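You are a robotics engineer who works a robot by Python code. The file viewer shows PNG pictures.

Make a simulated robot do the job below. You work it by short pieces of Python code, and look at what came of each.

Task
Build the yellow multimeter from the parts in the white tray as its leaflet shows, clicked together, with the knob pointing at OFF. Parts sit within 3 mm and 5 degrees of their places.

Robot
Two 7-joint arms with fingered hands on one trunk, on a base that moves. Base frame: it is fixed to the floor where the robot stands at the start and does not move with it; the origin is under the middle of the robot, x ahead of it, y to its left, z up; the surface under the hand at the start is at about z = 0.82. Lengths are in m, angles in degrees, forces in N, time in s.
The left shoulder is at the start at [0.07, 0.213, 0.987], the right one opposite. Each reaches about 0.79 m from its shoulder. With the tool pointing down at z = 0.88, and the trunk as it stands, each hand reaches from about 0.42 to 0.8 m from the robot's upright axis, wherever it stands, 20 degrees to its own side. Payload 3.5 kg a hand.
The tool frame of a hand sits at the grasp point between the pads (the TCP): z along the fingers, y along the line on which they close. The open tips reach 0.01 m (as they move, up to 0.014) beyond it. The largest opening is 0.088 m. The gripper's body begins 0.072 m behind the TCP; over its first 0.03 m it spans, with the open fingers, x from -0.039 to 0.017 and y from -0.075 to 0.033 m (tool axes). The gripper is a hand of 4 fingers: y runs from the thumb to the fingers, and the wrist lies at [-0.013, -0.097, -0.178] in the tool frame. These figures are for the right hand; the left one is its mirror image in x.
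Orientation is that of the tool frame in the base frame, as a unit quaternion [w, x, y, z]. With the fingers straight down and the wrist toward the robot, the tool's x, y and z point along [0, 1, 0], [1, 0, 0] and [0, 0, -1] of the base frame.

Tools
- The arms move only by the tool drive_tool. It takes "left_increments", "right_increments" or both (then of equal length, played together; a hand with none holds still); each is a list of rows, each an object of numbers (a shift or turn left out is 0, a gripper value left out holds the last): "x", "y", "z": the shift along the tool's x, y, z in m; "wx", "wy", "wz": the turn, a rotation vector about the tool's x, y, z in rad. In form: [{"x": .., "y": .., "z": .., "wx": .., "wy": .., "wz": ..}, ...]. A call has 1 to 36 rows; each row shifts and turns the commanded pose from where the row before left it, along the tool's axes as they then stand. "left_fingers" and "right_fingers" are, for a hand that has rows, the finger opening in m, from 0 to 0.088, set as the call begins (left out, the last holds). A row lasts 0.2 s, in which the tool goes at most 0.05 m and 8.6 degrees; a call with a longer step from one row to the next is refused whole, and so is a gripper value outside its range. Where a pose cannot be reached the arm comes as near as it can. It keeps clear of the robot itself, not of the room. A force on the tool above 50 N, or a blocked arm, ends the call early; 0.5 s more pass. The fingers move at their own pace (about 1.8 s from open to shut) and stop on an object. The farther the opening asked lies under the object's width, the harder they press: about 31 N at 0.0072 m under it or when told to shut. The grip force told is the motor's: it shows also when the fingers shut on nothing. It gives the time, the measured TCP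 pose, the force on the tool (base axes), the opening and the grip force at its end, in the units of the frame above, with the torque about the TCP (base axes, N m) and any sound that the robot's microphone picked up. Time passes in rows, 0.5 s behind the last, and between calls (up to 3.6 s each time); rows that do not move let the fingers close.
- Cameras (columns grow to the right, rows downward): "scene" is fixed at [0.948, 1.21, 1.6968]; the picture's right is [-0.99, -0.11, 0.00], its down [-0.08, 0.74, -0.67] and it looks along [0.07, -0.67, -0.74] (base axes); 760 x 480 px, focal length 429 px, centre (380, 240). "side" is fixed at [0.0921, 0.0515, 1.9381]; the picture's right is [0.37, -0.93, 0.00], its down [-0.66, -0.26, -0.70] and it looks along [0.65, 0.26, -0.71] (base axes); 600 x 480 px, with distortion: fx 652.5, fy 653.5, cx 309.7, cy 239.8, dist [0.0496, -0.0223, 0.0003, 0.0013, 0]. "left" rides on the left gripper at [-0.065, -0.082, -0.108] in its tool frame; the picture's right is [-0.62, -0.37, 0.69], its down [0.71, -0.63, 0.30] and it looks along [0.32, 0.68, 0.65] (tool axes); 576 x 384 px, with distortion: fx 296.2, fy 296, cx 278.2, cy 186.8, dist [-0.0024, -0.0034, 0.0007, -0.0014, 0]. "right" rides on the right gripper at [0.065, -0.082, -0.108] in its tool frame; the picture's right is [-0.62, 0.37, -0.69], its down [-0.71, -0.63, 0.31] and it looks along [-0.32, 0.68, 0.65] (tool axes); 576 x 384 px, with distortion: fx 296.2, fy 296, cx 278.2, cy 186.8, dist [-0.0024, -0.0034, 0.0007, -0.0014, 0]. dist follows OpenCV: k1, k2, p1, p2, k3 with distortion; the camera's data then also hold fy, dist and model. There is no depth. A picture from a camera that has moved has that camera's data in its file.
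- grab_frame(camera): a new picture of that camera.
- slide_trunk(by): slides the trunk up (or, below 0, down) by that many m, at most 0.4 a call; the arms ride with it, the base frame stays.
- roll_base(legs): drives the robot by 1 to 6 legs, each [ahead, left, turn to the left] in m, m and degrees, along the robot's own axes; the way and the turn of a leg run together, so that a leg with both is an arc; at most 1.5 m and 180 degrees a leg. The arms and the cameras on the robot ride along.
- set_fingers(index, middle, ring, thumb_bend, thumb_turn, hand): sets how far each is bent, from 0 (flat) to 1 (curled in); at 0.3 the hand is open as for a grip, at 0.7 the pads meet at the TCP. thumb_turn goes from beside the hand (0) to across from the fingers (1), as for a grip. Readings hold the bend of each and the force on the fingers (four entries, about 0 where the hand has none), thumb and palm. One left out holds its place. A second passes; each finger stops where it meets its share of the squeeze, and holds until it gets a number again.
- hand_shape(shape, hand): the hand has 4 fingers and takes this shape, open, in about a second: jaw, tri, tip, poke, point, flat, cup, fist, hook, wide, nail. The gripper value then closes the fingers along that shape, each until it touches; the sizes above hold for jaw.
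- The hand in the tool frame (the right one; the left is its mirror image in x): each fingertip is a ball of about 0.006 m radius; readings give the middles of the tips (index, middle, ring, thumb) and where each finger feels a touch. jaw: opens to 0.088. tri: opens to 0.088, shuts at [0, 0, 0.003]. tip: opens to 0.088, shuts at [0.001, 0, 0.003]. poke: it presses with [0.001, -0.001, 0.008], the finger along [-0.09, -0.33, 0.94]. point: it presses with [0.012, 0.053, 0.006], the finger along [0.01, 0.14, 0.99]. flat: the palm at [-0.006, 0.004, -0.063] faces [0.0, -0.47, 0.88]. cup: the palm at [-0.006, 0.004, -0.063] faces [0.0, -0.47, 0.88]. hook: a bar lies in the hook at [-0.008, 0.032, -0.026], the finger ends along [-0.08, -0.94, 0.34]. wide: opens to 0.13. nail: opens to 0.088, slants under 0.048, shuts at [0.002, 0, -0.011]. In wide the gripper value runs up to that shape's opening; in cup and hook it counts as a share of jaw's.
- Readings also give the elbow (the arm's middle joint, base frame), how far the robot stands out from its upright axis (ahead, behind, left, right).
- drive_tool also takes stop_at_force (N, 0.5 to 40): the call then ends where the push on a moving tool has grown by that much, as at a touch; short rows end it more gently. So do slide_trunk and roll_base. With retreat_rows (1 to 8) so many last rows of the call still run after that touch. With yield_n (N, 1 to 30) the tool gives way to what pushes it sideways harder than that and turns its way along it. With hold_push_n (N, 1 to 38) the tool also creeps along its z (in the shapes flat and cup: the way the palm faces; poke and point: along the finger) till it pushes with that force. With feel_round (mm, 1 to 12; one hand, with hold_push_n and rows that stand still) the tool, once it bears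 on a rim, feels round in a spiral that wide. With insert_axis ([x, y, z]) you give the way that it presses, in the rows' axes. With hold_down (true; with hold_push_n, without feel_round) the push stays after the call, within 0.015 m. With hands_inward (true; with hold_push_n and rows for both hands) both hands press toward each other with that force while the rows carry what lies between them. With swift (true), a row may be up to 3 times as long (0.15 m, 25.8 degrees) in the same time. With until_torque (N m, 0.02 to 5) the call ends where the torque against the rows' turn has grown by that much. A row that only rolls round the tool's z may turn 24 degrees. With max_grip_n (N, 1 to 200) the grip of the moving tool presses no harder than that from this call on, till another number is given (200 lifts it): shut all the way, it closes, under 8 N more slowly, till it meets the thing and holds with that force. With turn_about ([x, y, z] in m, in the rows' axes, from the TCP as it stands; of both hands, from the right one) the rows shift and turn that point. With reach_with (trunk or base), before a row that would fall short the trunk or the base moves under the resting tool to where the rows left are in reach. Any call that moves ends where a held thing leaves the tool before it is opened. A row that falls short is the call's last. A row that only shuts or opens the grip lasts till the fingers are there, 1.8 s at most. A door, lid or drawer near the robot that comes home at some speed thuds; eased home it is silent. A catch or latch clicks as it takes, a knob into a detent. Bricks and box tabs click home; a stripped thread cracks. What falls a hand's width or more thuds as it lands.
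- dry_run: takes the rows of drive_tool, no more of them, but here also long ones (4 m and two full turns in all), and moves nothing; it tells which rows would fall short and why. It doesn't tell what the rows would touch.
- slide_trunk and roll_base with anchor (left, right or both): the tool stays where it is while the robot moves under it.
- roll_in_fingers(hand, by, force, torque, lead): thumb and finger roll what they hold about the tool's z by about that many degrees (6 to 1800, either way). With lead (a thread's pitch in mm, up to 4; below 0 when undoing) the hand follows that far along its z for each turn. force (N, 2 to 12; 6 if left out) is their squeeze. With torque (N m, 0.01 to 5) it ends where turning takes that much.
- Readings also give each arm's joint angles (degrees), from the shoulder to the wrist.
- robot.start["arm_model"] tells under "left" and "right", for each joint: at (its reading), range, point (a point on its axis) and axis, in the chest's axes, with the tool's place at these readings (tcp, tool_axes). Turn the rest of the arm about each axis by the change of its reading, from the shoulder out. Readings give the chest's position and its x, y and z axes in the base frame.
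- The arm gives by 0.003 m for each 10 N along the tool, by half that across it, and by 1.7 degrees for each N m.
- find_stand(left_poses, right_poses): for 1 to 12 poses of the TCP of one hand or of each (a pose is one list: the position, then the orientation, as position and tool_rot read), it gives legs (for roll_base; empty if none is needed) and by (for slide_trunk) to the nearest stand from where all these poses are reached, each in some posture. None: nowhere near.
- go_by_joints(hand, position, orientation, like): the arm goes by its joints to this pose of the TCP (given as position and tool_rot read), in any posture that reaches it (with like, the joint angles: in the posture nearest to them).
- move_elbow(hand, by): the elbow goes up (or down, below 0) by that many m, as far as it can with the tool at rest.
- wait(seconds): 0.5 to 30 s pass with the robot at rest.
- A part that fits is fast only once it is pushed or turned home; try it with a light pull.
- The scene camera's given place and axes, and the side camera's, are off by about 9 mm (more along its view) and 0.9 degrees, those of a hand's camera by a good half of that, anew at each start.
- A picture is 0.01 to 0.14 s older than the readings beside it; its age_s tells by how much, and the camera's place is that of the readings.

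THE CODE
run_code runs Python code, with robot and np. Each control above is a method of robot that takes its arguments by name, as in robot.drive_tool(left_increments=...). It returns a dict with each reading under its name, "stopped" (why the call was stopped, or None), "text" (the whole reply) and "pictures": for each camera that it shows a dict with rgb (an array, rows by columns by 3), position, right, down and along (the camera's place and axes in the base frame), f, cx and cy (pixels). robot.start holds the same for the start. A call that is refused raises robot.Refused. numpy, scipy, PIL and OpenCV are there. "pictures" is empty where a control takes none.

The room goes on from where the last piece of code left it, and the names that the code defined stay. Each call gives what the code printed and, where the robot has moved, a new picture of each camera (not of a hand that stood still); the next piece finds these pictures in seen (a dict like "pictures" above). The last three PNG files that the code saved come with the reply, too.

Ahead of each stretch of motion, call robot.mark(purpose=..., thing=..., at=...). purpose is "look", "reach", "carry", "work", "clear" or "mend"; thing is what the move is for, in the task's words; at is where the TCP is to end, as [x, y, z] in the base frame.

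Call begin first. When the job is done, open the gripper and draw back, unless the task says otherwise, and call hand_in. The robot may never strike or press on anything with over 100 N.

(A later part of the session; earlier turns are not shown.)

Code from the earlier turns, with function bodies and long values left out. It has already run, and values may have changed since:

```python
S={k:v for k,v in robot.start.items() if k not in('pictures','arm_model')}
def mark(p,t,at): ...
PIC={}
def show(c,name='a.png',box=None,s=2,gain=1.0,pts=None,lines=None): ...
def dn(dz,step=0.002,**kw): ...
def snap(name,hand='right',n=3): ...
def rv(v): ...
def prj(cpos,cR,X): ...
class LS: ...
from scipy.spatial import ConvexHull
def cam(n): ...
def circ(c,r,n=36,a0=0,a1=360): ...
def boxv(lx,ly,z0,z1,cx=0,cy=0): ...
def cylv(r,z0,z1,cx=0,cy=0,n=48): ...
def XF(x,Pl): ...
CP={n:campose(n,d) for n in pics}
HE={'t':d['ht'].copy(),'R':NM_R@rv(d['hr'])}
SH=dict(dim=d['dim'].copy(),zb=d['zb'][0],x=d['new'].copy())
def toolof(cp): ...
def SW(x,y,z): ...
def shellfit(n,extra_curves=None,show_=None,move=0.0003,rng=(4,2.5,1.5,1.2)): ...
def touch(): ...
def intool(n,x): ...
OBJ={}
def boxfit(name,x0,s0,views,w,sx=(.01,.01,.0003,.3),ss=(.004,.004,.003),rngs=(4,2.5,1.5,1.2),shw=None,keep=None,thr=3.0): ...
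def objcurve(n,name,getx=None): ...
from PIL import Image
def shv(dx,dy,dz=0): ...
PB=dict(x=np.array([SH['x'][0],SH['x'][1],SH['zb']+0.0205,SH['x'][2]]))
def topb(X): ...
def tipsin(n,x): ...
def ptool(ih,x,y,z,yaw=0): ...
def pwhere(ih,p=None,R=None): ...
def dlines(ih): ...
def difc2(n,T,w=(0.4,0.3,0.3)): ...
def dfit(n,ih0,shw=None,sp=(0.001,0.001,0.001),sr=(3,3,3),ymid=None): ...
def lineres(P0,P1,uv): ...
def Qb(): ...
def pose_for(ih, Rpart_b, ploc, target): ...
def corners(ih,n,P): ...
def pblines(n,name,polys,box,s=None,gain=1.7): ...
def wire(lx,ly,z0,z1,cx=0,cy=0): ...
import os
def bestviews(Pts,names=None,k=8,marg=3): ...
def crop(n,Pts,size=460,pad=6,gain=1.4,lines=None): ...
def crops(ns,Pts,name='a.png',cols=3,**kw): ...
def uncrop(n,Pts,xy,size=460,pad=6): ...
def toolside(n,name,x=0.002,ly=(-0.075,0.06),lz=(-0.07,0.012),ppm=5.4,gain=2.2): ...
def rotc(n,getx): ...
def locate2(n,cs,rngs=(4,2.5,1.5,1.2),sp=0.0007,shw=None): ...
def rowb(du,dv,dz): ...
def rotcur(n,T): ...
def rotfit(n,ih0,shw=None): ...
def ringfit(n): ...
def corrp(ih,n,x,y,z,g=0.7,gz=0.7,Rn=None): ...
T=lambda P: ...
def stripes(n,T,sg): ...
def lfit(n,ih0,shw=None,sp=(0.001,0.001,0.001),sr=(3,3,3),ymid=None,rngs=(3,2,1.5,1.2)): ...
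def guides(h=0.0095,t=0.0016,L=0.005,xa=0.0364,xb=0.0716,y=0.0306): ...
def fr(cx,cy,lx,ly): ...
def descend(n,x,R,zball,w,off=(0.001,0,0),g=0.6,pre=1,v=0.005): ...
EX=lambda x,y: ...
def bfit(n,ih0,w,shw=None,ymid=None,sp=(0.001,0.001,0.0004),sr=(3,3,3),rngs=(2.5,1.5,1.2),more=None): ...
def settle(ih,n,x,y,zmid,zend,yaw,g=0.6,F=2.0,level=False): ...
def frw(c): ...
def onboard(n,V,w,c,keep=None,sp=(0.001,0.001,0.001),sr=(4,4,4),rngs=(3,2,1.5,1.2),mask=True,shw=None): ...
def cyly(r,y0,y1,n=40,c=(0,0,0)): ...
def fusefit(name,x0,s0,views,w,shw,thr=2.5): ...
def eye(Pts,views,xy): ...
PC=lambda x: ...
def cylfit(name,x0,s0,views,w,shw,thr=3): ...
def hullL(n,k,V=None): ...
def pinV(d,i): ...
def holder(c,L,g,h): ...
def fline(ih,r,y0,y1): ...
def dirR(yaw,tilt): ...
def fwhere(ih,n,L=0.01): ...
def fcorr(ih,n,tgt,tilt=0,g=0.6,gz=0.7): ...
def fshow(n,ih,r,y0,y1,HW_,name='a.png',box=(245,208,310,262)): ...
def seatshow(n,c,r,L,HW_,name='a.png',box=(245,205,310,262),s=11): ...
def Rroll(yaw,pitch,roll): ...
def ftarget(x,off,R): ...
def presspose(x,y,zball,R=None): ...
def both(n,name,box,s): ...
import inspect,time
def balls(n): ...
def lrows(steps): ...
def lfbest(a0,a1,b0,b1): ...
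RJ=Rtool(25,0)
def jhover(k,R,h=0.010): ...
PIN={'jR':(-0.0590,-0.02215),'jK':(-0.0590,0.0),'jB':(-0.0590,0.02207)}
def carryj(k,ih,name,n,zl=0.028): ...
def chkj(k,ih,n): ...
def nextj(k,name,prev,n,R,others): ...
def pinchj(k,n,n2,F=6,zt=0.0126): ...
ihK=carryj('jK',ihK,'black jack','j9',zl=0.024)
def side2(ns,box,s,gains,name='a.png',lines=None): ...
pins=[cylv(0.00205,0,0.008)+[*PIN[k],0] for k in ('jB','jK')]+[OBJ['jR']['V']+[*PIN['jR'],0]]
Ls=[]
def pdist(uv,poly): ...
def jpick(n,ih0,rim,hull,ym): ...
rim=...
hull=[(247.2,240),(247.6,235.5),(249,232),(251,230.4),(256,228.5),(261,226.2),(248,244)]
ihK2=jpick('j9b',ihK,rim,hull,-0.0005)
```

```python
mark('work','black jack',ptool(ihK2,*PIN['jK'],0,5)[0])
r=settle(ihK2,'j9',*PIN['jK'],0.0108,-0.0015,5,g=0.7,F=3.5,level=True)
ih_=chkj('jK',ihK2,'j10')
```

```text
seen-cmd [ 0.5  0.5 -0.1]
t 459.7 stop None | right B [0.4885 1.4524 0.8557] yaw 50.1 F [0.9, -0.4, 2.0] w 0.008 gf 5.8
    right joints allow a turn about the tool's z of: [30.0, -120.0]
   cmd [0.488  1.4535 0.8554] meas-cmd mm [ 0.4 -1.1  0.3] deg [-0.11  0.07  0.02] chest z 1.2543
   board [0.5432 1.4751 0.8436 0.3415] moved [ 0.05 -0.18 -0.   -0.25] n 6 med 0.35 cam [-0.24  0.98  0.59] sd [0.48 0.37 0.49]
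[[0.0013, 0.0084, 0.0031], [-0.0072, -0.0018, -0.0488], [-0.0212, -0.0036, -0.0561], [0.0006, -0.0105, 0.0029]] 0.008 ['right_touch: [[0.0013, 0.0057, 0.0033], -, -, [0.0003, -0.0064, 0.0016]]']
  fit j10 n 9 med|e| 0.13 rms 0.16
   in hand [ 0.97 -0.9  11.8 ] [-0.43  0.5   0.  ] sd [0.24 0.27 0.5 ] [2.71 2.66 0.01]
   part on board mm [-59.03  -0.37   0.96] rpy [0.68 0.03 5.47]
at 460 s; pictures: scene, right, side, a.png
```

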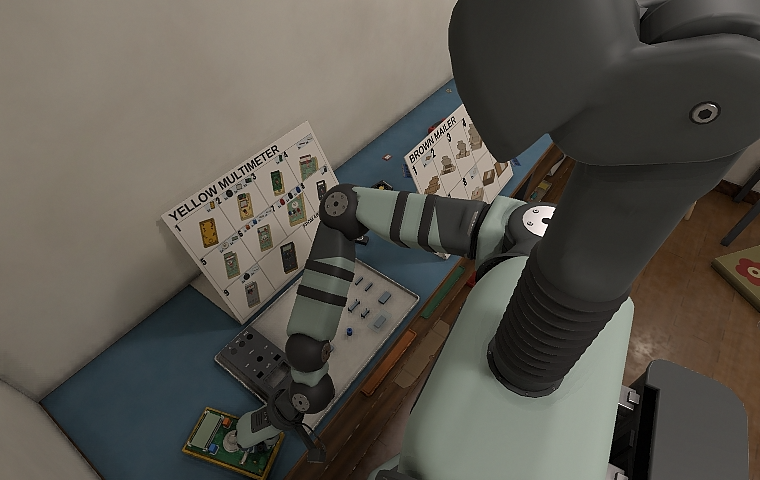

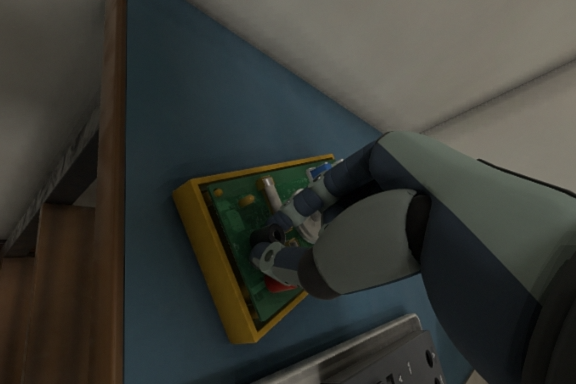

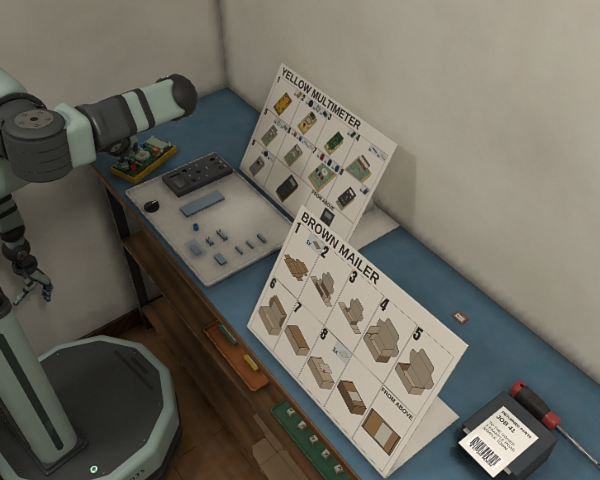

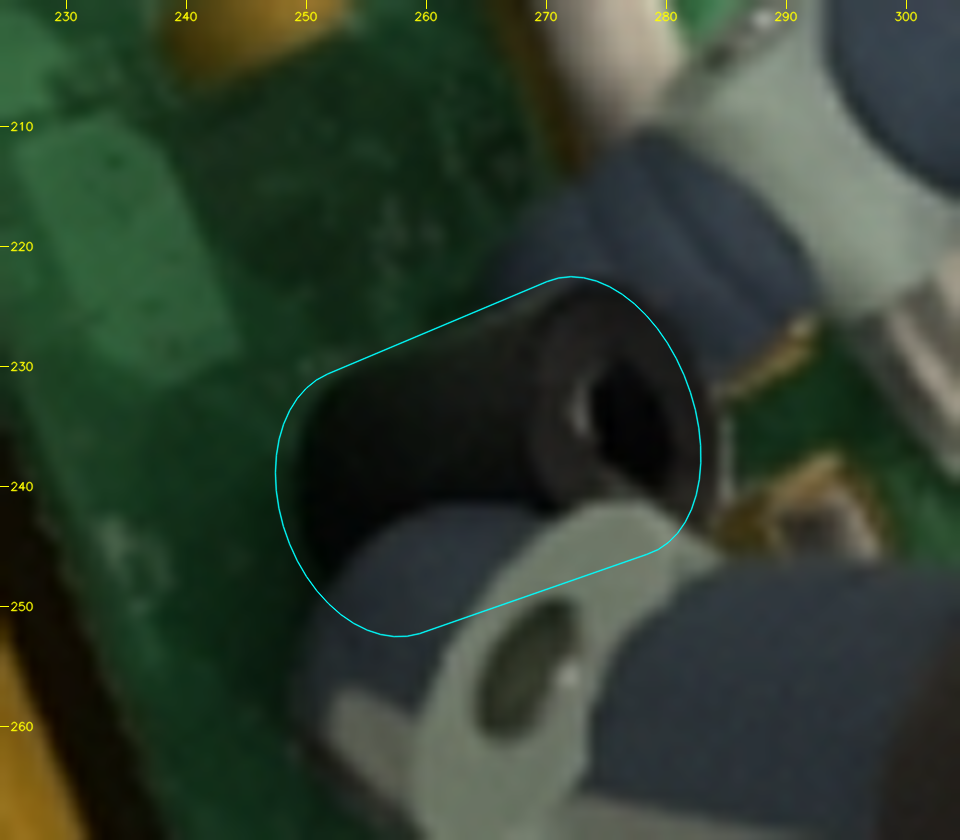

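```python
r=dn(0.003,step=0.00075,stop_at_force=5)
ih_=chkj('jK',ihK2,'j11')
```

```text
t 461.4 stop stopped in row 4 (right hand): the force on the tool changed by as much as was asked; the commanded pose now lies on the row's line, as far along as the tool got | right B [0.489  1.4539 0.854 ] yaw 50.1 F [0.4, 0.3, 1.7] w 0.0077 gf 6.1
    right joints allow a turn about the tool's z of: [30.0, -120.0] | heard: snap | stopped in row 4 (right hand): the force on the tool changed by as much as was asked; the commanded pose now lies on the row's line, as far along as the tool got
   cmd [0.488  1.4535 0.8536] meas-cmd mm [0.9 0.3 0.4] deg [-0.11  0.07  0.02] chest z 1.2542
   board [0.5432 1.475  0.8436 0.3365] moved [-0.02 -0.11 -0.   -0.29] n 6 med 0.30 cam [0.12 0.64 0.75] sd [0.48 0.37 0.48]
[[0.0007, 0.0083, 0.004], [-0.0072, -0.0018, -0.0488], [-0.0212, -0.0036, -0.0561], [-0.0006, -0.01, 0.0019]] 0.0077 ['right_touch: [[0.001, 0.006, 0.0036], -, -, [0.0, -0.0064, 0.0023]]']
  fit j11 n 9 med|e| 0.10 rms 0.15
   in hand [ 1.05 -0.71 11.74] [ 0.42 -0.41 -0.  ] sd [0.25 0.27 0.51] [2.79 2.38 0.01]
   part on board mm [-58.2    0.08  -0.81] rpy [-0.5   0.41  5.66]
at 461 s; pictures: scene, side, a.png
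```

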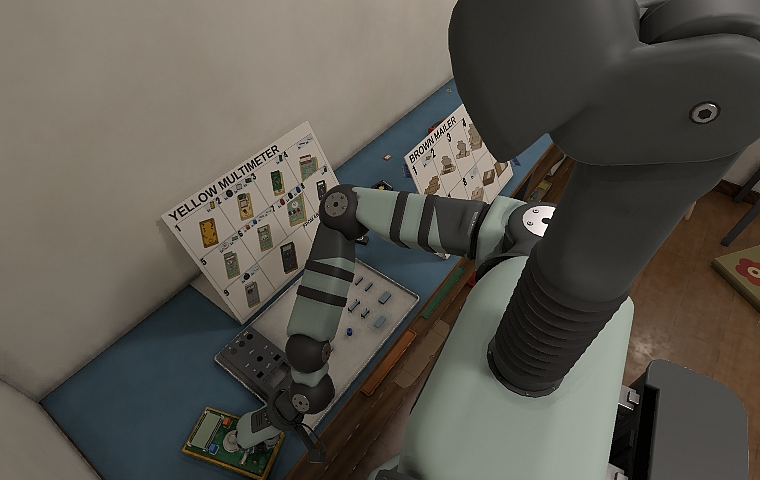

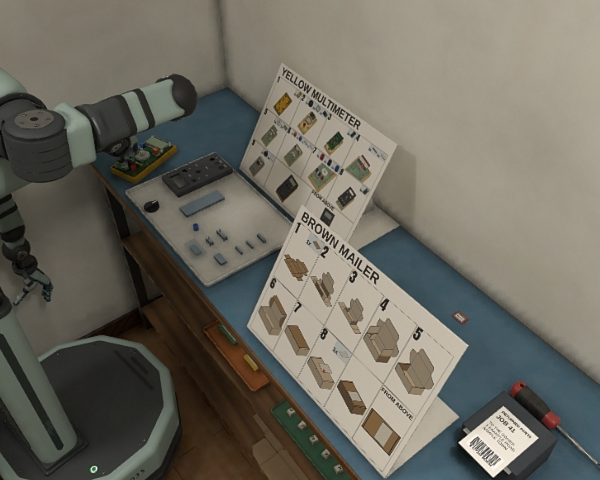

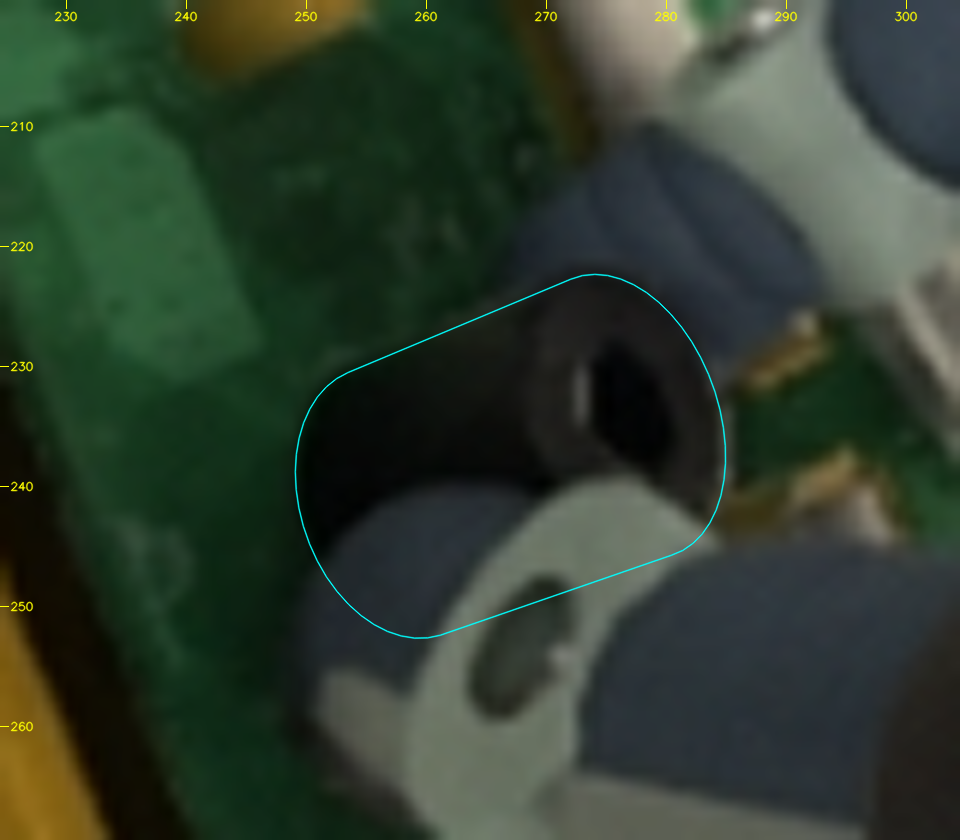

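```python
PB['x']=np.array([0.5433,1.4752,0.8436,0.3522]); SH['x']=PB['x'][[0,1,3]].copy()
nextj('jB','blue jack','black jack','j12',RJ,('jB',))
```

```text
t 466.5 stop None | right B [0.5203 1.1638 0.8499] yaw 25.1 F [-0.1, -0.4, -0.1] w 0.0226 gf 0.0
    right joints allow a turn about the tool's z of: [10.0, -180.0]
   cmd [0.52   1.1633 0.8514] meas-cmd mm [ 0.3  0.4 -1.5] deg [0.14 0.08 0.06] chest z 1.2544
  fit j12 n 25 med|e| 0.21 rms 0.15
   located j12 [ 0.29 -1.68  1.81] sd [0.28 0.25 0.44] tool [0.5209 1.1629 0.8518]
   tips in part: index [17.3  7.6 23.9] thumb [-14.6  -7.   24.5] []
at 466 s; pictures: scene, right, side, a.png
```

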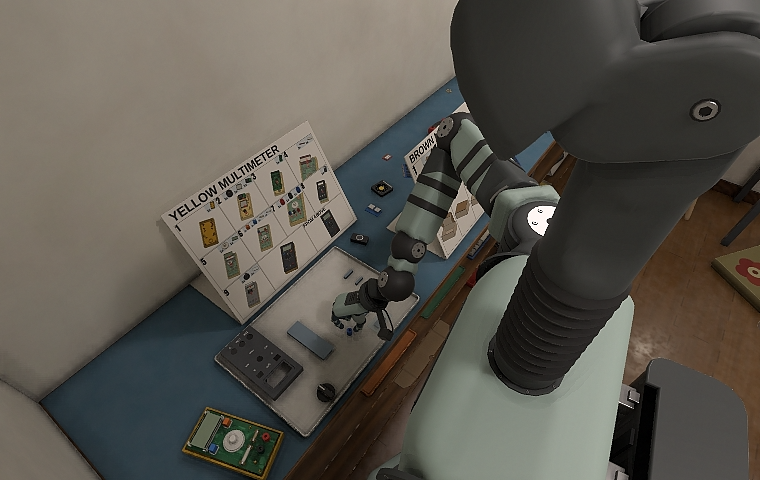

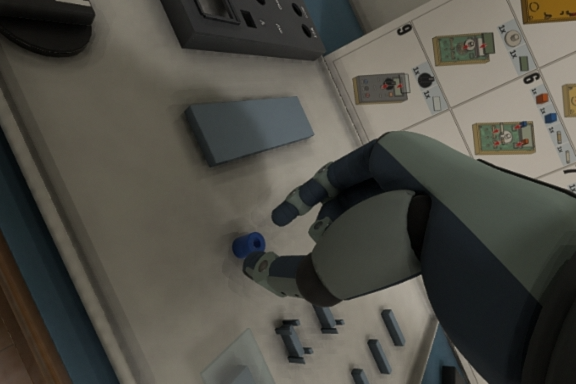

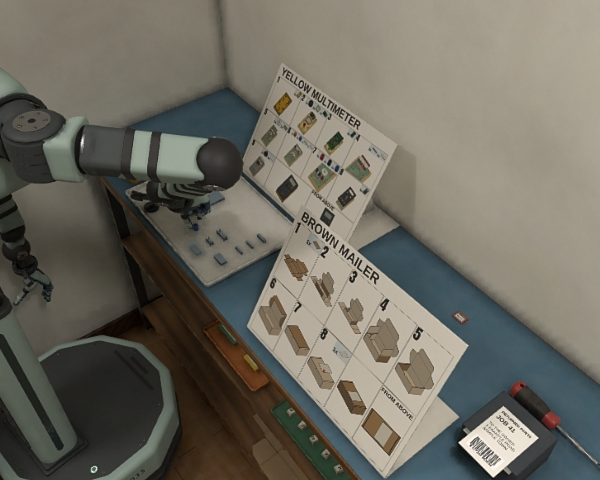

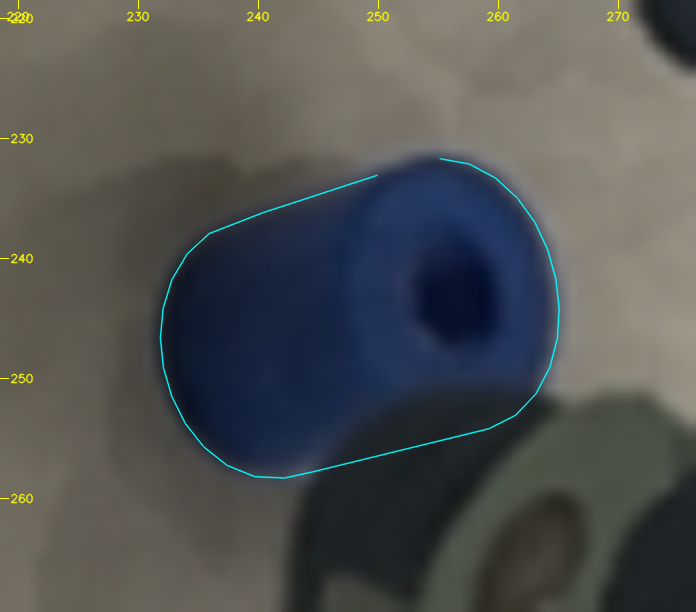

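```python
descend('j12',OBJ['jB']['x'],RJ,0.0098,None,off=(0.0005,-0.0005,0),g=0.6,pre=0)
snap('j13'); locate2('j13',[objcurve('j13',k) for k in ('jB',)],shw='a.png'); t=tipsin('j13',OBJ['jB']['x'])
print((intool('j13',OBJ['jB']['x'])[0]*1e3).round(2))
```

```text
seen-cmd [ 0.8 -0.6  0.7]
t 467.8 stop None | right B [0.5206 1.1631 0.8375] yaw 24.9 F [0.2, 0.0, 0.4] w 0.0226 gf 0.0
    right joints allow a turn about the tool's z of: [10.0, -180.0]
   cmd [0.5198 1.1628 0.837 ] meas-cmd mm [0.8 0.3 0.5] deg [ 0.03  0.11 -0.1 ] chest z 1.2544
  fit j13 n 26 med|e| 0.15 rms 0.17
   located j13 [-0.46 -0.64  0.84] sd [0.29 0.25 0.39] tool [0.5204 1.1622 0.8379]
   tips in part: index [16.9  7.  10. ] thumb [-15.1  -7.6  10.6] []
[ 0.81 -0.52 13.16]
at 468 s; pictures: scene, right, side, a.png
```

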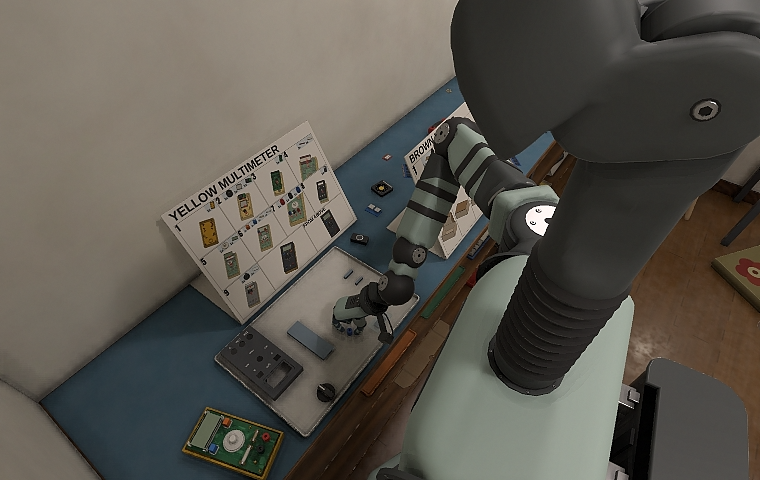

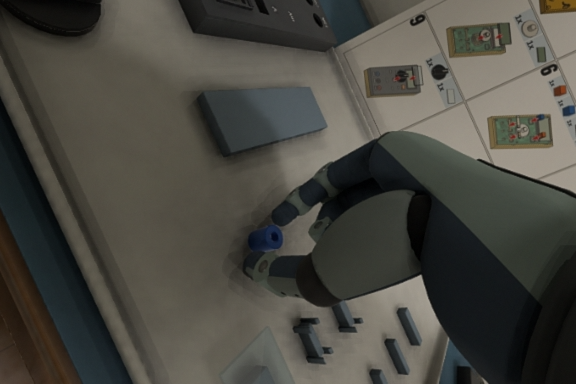

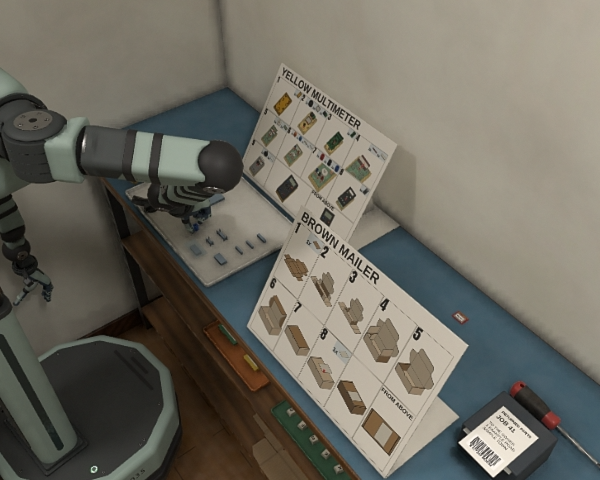

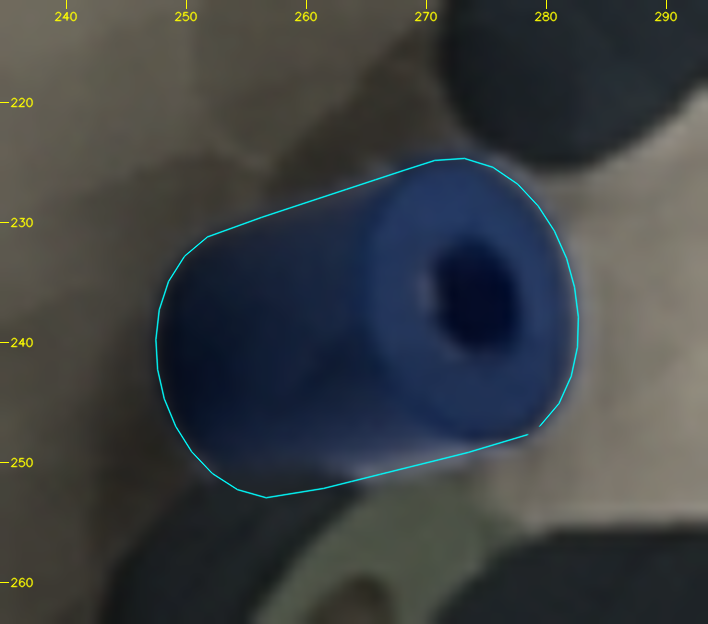

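```python
ihB=pinchj('jB','j13','j14',F=5)
assert 0.006<S['right_grip_width']<0.014
ihB=carryj('jB',ihB,'blue jack','j15',zl=0.026)
def pinview(n):
    Ls=[]
    for P in [cylv(0.00205,0,0.008)+[*PIN['jB'],0]]+[OBJ['jR']['V']+[*PIN[k],0] for k in ('jR','jK')]:
        uv=prj(*cam(n),XF(PB['x'],P)); h=ConvexHull(uv).vertices; Ls.append(uv[np.r_[h,h[0]]])
    show(PIC[n],'b.png',(205,200,315,350),7,2.5,lines=Ls)
pinview('j15')
```

```text
shift [0.46 0.05 0.56]
t 469.3 stop None | right B [0.5207 1.1633 0.8376] yaw 24.9 F [0.4, 0.9, -0.3] w 0.0095 gf 4.8
    right joints allow a turn about the tool's z of: [10.0, -180.0]
   cmd [0.5198 1.1628 0.837 ] meas-cmd mm [0.9 0.5 0.6] deg [ 0.03  0.11 -0.1 ] chest z 1.2544
   tips [[0.0012, 0.0096, 0.0026], [-0.0073, -0.003, -0.044], [-0.0213, -0.0055, -0.0496], [0.0002, -0.0105, 0.0016]] ff [4.7, 0.0, 0.0, 0.0, 4.7, 0.0] ['right_touch: [[0.0005, 0.0062, 0.0028], -, -, [-0.0003, -0.0059, 0.0021]]']
  fit j14 n 10 med|e| 0.14 rms 0.16
   in hand [ 0.57 -0.11 12.62] [ 1.3  -0.22  0.  ] sd [0.22 0.26 0.37] [2.59 2.25 0.01]
t 473.3 stop None | right B [0.4805 1.4758 0.8694] yaw 50.0 F [-0.5, -1.1, -0.7] w 0.0091 gf 5.1
    right joints allow a turn about the tool's z of: [40.0, -110.0]
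   cmd [0.4807 1.475  0.8697] meas-cmd mm [-0.2  0.8 -0.3] deg [ 0.21 -0.09 -0.2 ] chest z 1.2524
   board [0.5431 1.4752 0.8436 0.347 ] moved [-0.2   0.03 -0.   -0.3 ] n 11 med 0.25 cam [ 1.08 -0.1   0.89] sd [0.37 0.37 0.42]
[[0.0012, 0.0096, 0.0026], [-0.007, -0.0023, -0.0473], [-0.0215, -0.004, -0.0541], [0.0002, -0.0105, 0.0016]] 0.0091
  fit j15 n 12 med|e| 0.13 rms 0.15
   in hand [ 0.65 -0.31 12.32] [ 0.9  -1.89 -0.  ] sd [0.2  0.24 0.39] [2.53 1.9  0.01]
   part on board mm [-57.67  21.47  14.31] rpy [-1.99 -0.11  5.18]
at 473 s; pictures: scene, right, side, a.png, b.png
```

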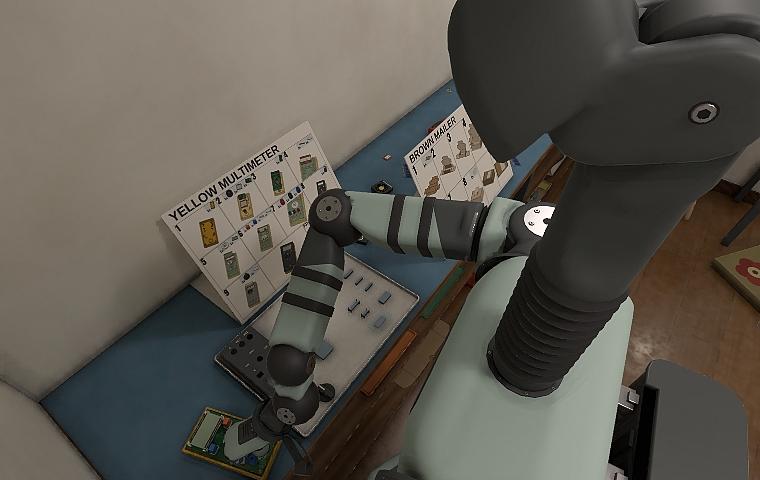

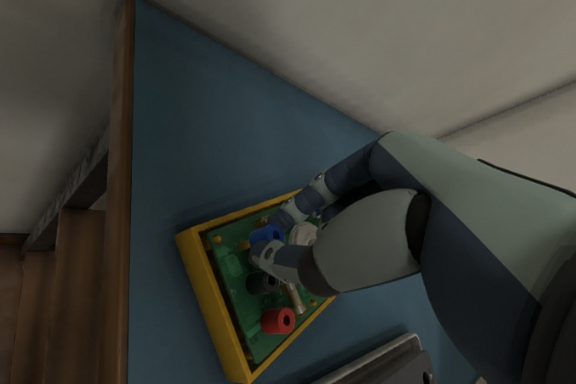

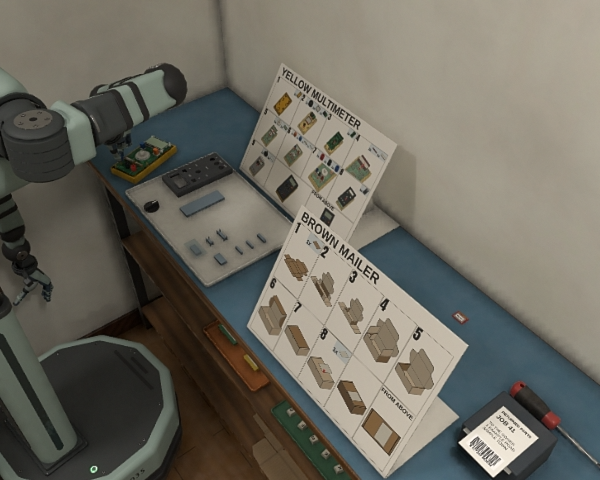

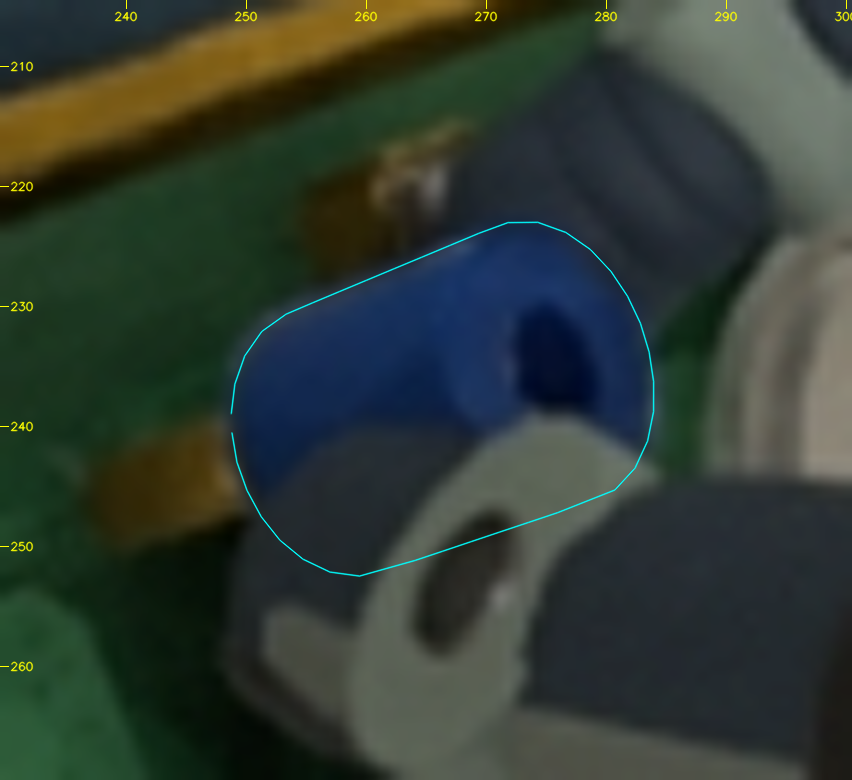

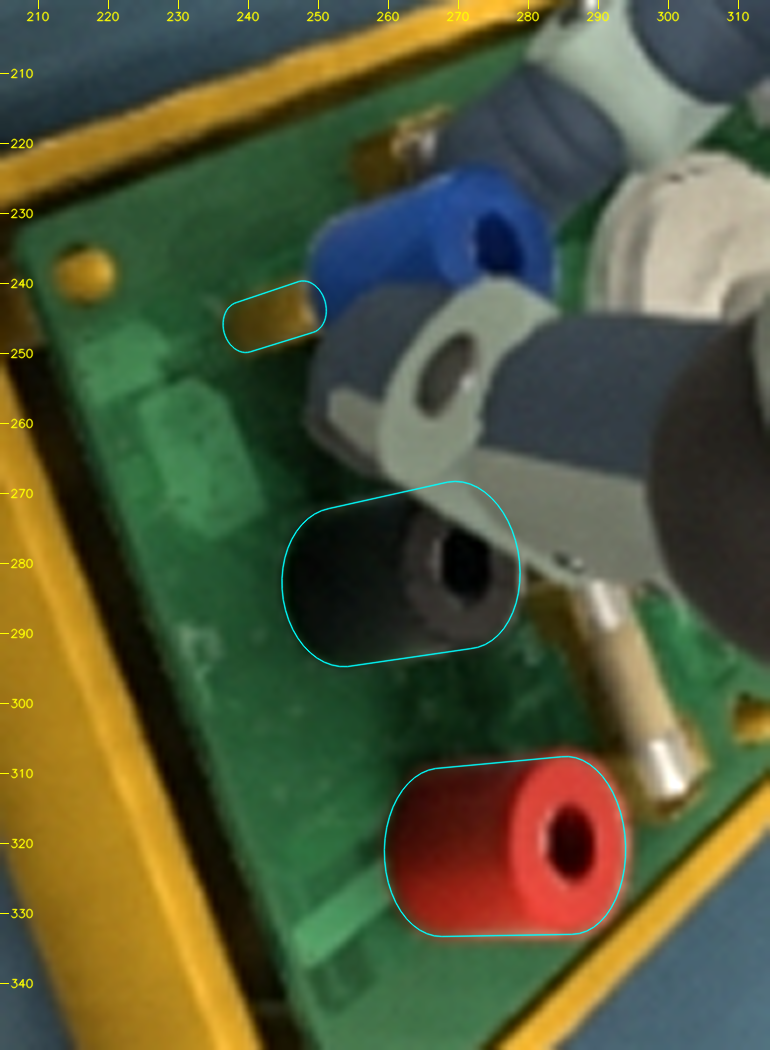

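```python
mark('work','blue jack',ptool(ihB,*PIN['jB'],0,5)[0])
r=settle(ihB,'j15',*PIN['jB'],0.0108,-0.003,5,g=0.7,F=4.5)
ih_=chkj('jB',ihB,'j16')
```

```text
seen-cmd [1.5 0.2 0.6]
t 477.5 stop stopped in row 18 (right hand): the force on the tool changed by as much as was asked; the commanded pose now lies on the row's line, as far along as the tool got | right B [0.4809 1.4758 0.8559] yaw 50.0 F [-0.2, -1.5, 2.8] w 0.0078 gf 5.0
    right joints allow a turn about the tool's z of: [40.0, -110.0] | heard: snap | stopped in row 18 (right hand): the force on the tool changed by as much as was asked; the commanded pose now lies on the row's line, as far along as the tool got
   cmd [0.4796 1.4753 0.8552] meas-cmd mm [1.2 0.5 0.7] deg [ 0.17 -0.07  0.02] chest z 1.2524
   board [0.5431 1.4752 0.8436 0.345 ] moved [-0.01  0.    0.   -0.11] n 4 med 0.29 cam [ 0.06 -0.01 -0.19] sd [0.44 0.43 0.53]
[[0.0007, 0.0089, 0.0032], [-0.007, -0.0023, -0.0473], [-0.0215, -0.004, -0.0541], [0.001, -0.0114, 0.003]] 0.0078 ['right_touch: [[0.0009, 0.0067, 0.0038], -, -, [0.0007, -0.0067, 0.0027]]']
  fit j16 n 9 med|e| 0.08 rms 0.11
   in hand [ 0.9  -1.05 11.01] [ 0.21 -0.34 -0.  ] sd [0.24 0.28 0.51] [2.83 2.19 0.01]
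   part on board mm [-59.51  22.     0.98] rpy [-2.39 -0.09  5.2 ]
at 478 s; pictures: scene, right, side, a.png
```

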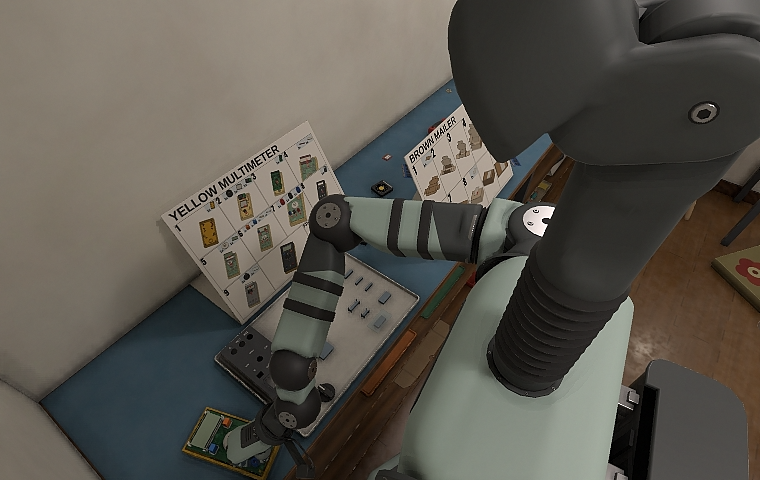

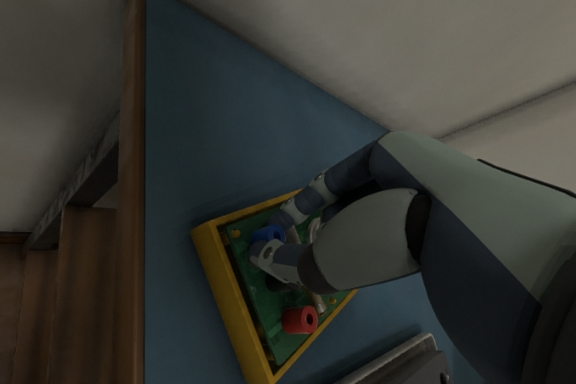

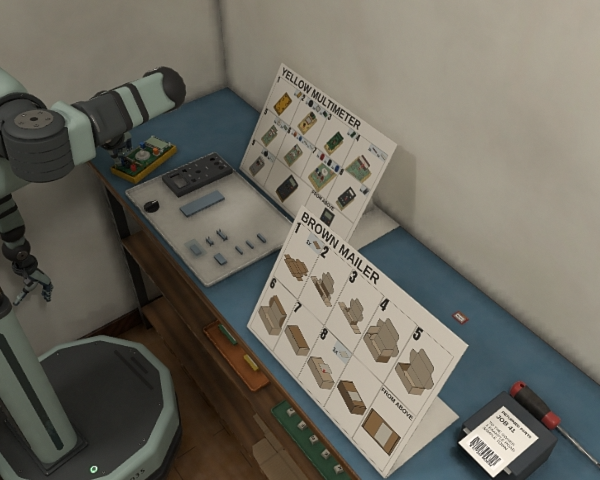

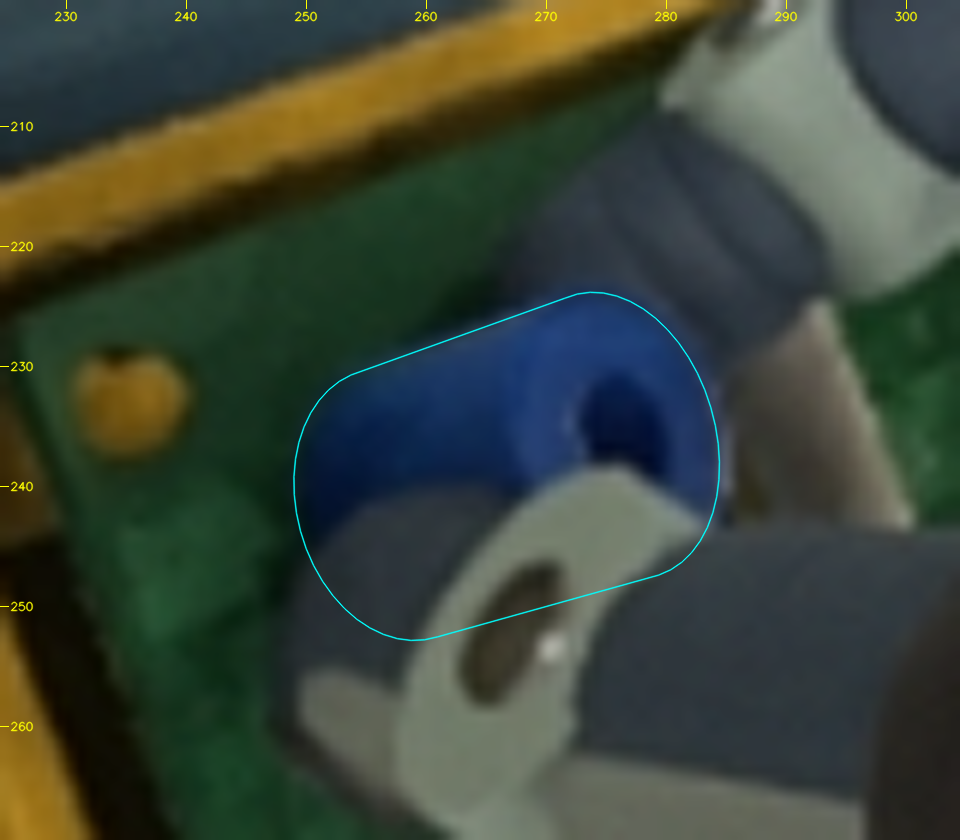

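```python
PB['x']=np.array([0.5433,1.4752,0.8436,0.3522]); SH['x']=PB['x'][[0,1,3]].copy()
Pc=XF([0.622,1.329,0.8248,0],boxv(0.165,0.085,0,0.016))
bv=bestviews(Pc,k=30); print([(round(a),n,c) for a,n,c in bv])
crops([n for _,n,_ in bv[:9]],Pc,'a.png',size=480,pad=8)
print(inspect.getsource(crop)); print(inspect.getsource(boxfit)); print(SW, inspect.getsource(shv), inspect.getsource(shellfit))
```

```text
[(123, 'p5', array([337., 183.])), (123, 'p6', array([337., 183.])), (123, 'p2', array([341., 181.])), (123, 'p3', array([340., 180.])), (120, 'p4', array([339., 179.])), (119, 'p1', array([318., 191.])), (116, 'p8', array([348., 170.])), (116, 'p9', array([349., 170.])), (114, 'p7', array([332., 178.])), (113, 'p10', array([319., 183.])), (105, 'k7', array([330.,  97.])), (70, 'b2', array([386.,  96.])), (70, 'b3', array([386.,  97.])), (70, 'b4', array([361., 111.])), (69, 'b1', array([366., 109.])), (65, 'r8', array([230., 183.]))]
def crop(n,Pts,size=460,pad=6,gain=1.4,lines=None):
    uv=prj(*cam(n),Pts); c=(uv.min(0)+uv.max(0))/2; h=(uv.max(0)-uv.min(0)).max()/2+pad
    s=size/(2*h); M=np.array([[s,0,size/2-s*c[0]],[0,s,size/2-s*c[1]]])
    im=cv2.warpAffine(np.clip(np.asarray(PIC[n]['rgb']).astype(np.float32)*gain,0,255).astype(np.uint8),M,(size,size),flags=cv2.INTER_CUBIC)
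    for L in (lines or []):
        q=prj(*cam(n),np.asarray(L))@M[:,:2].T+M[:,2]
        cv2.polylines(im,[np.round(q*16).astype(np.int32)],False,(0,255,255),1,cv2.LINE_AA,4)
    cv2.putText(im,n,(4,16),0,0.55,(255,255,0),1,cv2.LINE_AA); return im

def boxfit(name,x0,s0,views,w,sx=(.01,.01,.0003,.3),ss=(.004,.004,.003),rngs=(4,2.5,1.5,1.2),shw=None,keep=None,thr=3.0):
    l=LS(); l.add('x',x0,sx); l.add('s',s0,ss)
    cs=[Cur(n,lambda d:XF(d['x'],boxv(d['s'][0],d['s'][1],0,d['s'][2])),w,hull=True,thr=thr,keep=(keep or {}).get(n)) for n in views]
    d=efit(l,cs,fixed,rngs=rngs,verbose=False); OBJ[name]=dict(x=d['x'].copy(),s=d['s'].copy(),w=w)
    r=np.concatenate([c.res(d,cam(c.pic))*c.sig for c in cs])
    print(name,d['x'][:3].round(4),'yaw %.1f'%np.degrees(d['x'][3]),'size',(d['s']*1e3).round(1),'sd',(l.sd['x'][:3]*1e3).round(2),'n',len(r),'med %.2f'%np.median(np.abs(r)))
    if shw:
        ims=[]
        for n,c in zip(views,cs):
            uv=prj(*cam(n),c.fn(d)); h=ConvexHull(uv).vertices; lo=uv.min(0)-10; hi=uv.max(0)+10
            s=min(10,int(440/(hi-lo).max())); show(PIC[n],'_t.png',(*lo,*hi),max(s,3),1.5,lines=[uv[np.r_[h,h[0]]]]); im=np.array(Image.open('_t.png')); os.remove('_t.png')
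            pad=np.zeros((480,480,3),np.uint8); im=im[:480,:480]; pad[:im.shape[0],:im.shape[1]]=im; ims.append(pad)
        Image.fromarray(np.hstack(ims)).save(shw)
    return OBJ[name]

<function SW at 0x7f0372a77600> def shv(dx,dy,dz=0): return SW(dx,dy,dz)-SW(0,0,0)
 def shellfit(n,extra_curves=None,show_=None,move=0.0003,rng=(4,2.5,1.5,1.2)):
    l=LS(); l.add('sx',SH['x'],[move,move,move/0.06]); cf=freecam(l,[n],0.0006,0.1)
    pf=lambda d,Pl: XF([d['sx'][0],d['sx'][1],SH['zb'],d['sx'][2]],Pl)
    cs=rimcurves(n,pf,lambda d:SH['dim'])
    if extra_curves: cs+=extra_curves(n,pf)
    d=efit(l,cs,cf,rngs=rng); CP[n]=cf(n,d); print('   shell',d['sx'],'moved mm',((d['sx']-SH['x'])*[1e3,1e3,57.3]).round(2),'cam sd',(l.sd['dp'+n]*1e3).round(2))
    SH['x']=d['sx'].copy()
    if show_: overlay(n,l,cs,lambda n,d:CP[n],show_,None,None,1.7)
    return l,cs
at 478 s; pictures: a.png
```

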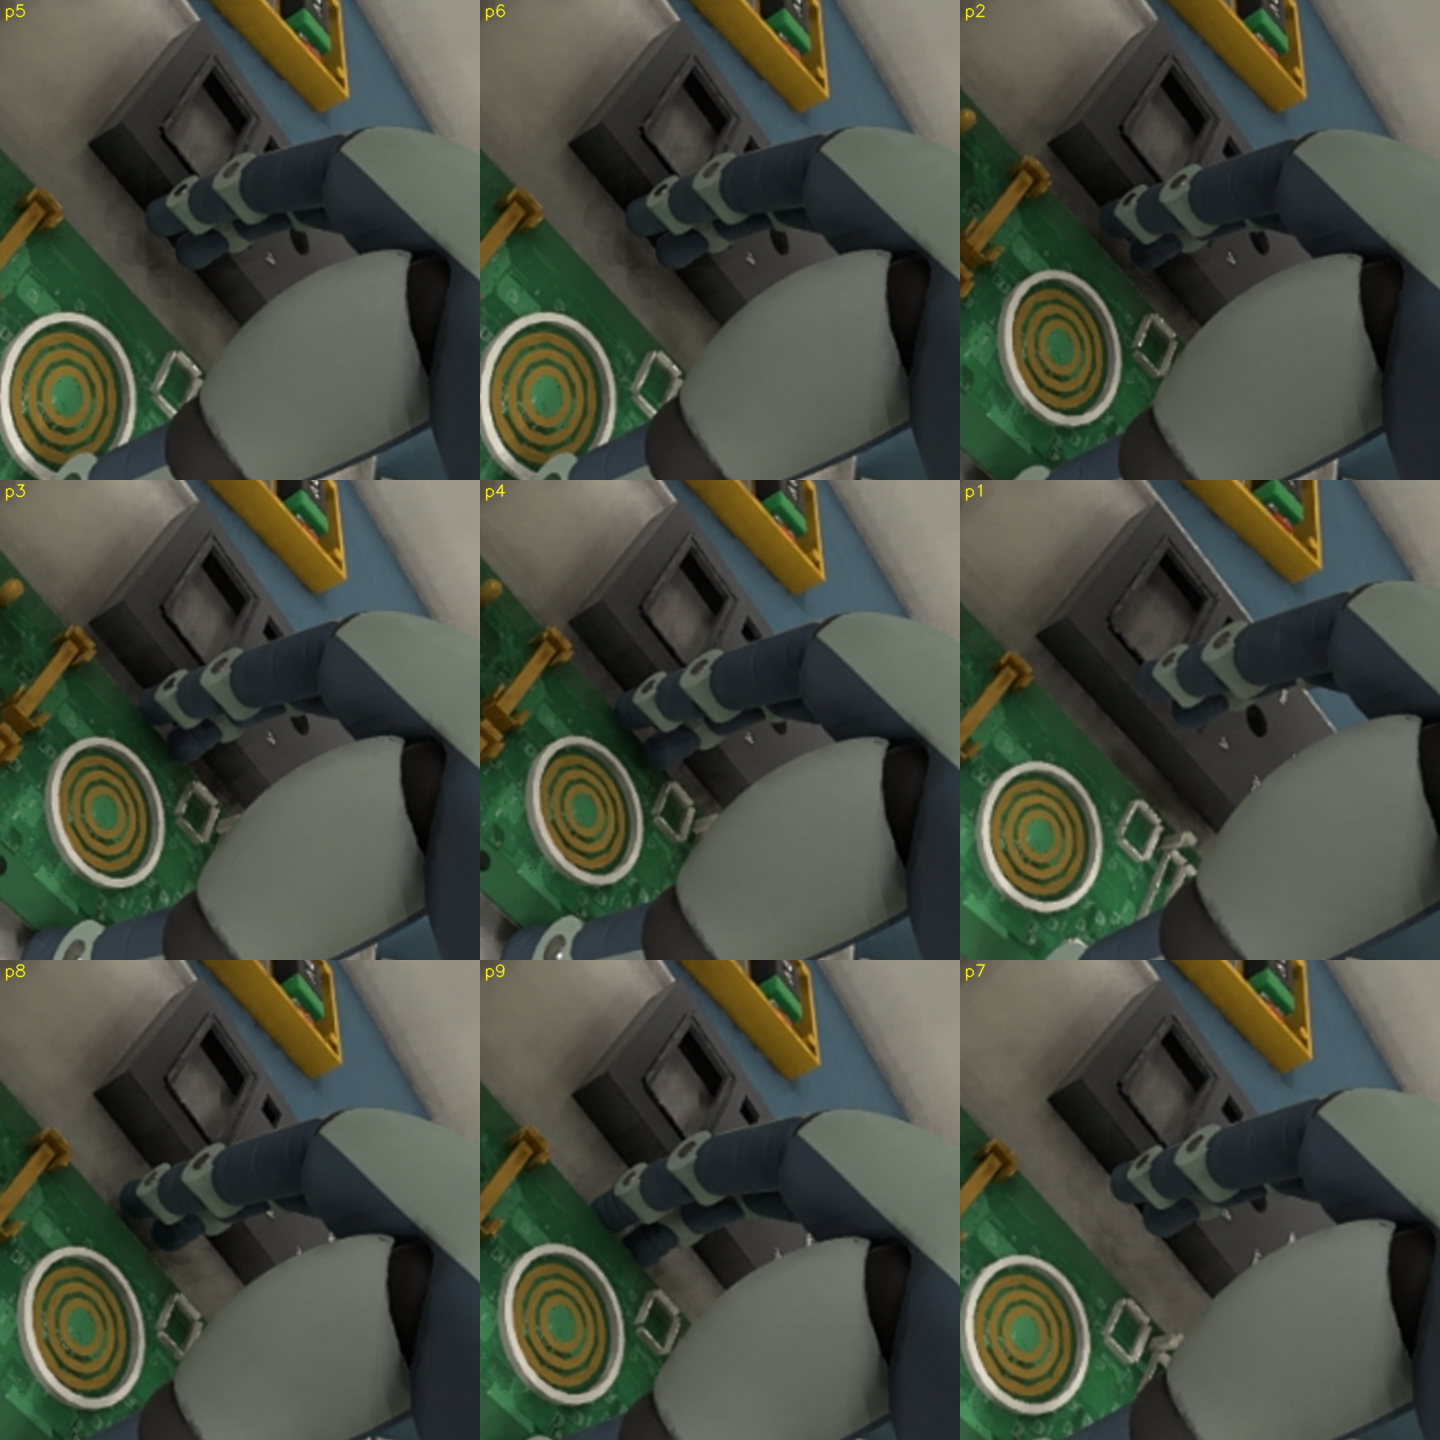

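```python
vs=['k7','j1','j6','j12','j4','h2','h4','f24','p10']
o=boxfit('cov',[0.622,1.329,0.8248,0],[0.1634,0.0838,0.016],vs,(-0.33,-0.33,-0.33),sx=(.005,.005,.0003,.05),ss=(.001,.001,.003),rngs=(7,4,2.5,1.5,1.2))
def covlines(x,s):
    V=XF(x,boxv(s[0],s[1],0,s[2])); return V
print(boxv(1,1,0,1))
V=covlines(o['x'],o['s'])
def boxedges(V):
    E=[]
    for i in range(8):
        for j in range(i+1,8):
            if (np.abs(boxv(1,1,0,1)[i]-boxv(1,1,0,1)[j])>1e-6).sum()==1: E.append(np.linspace(V[i],V[j],12))
    return E
crops(vs,V,'a.png',size=490,pad=8,lines=boxedges(V),gain=1.8)
```

```text
cov [0.618  1.3317 0.8254] yaw -0.1 size [154.   86.2  15.3] sd [0.1  0.04 0.06] n 519 med 0.28
[[-0.5 -0.5  0. ]
 [ 0.5 -0.5  0. ]
 [ 0.5  0.5  0. ]
 [-0.5  0.5  0. ]
 [-0.5 -0.5  1. ]
 [ 0.5 -0.5  1. ]
 [ 0.5  0.5  1. ]
 [-0.5  0.5  1. ]]
at 478 s; pictures: a.png
```

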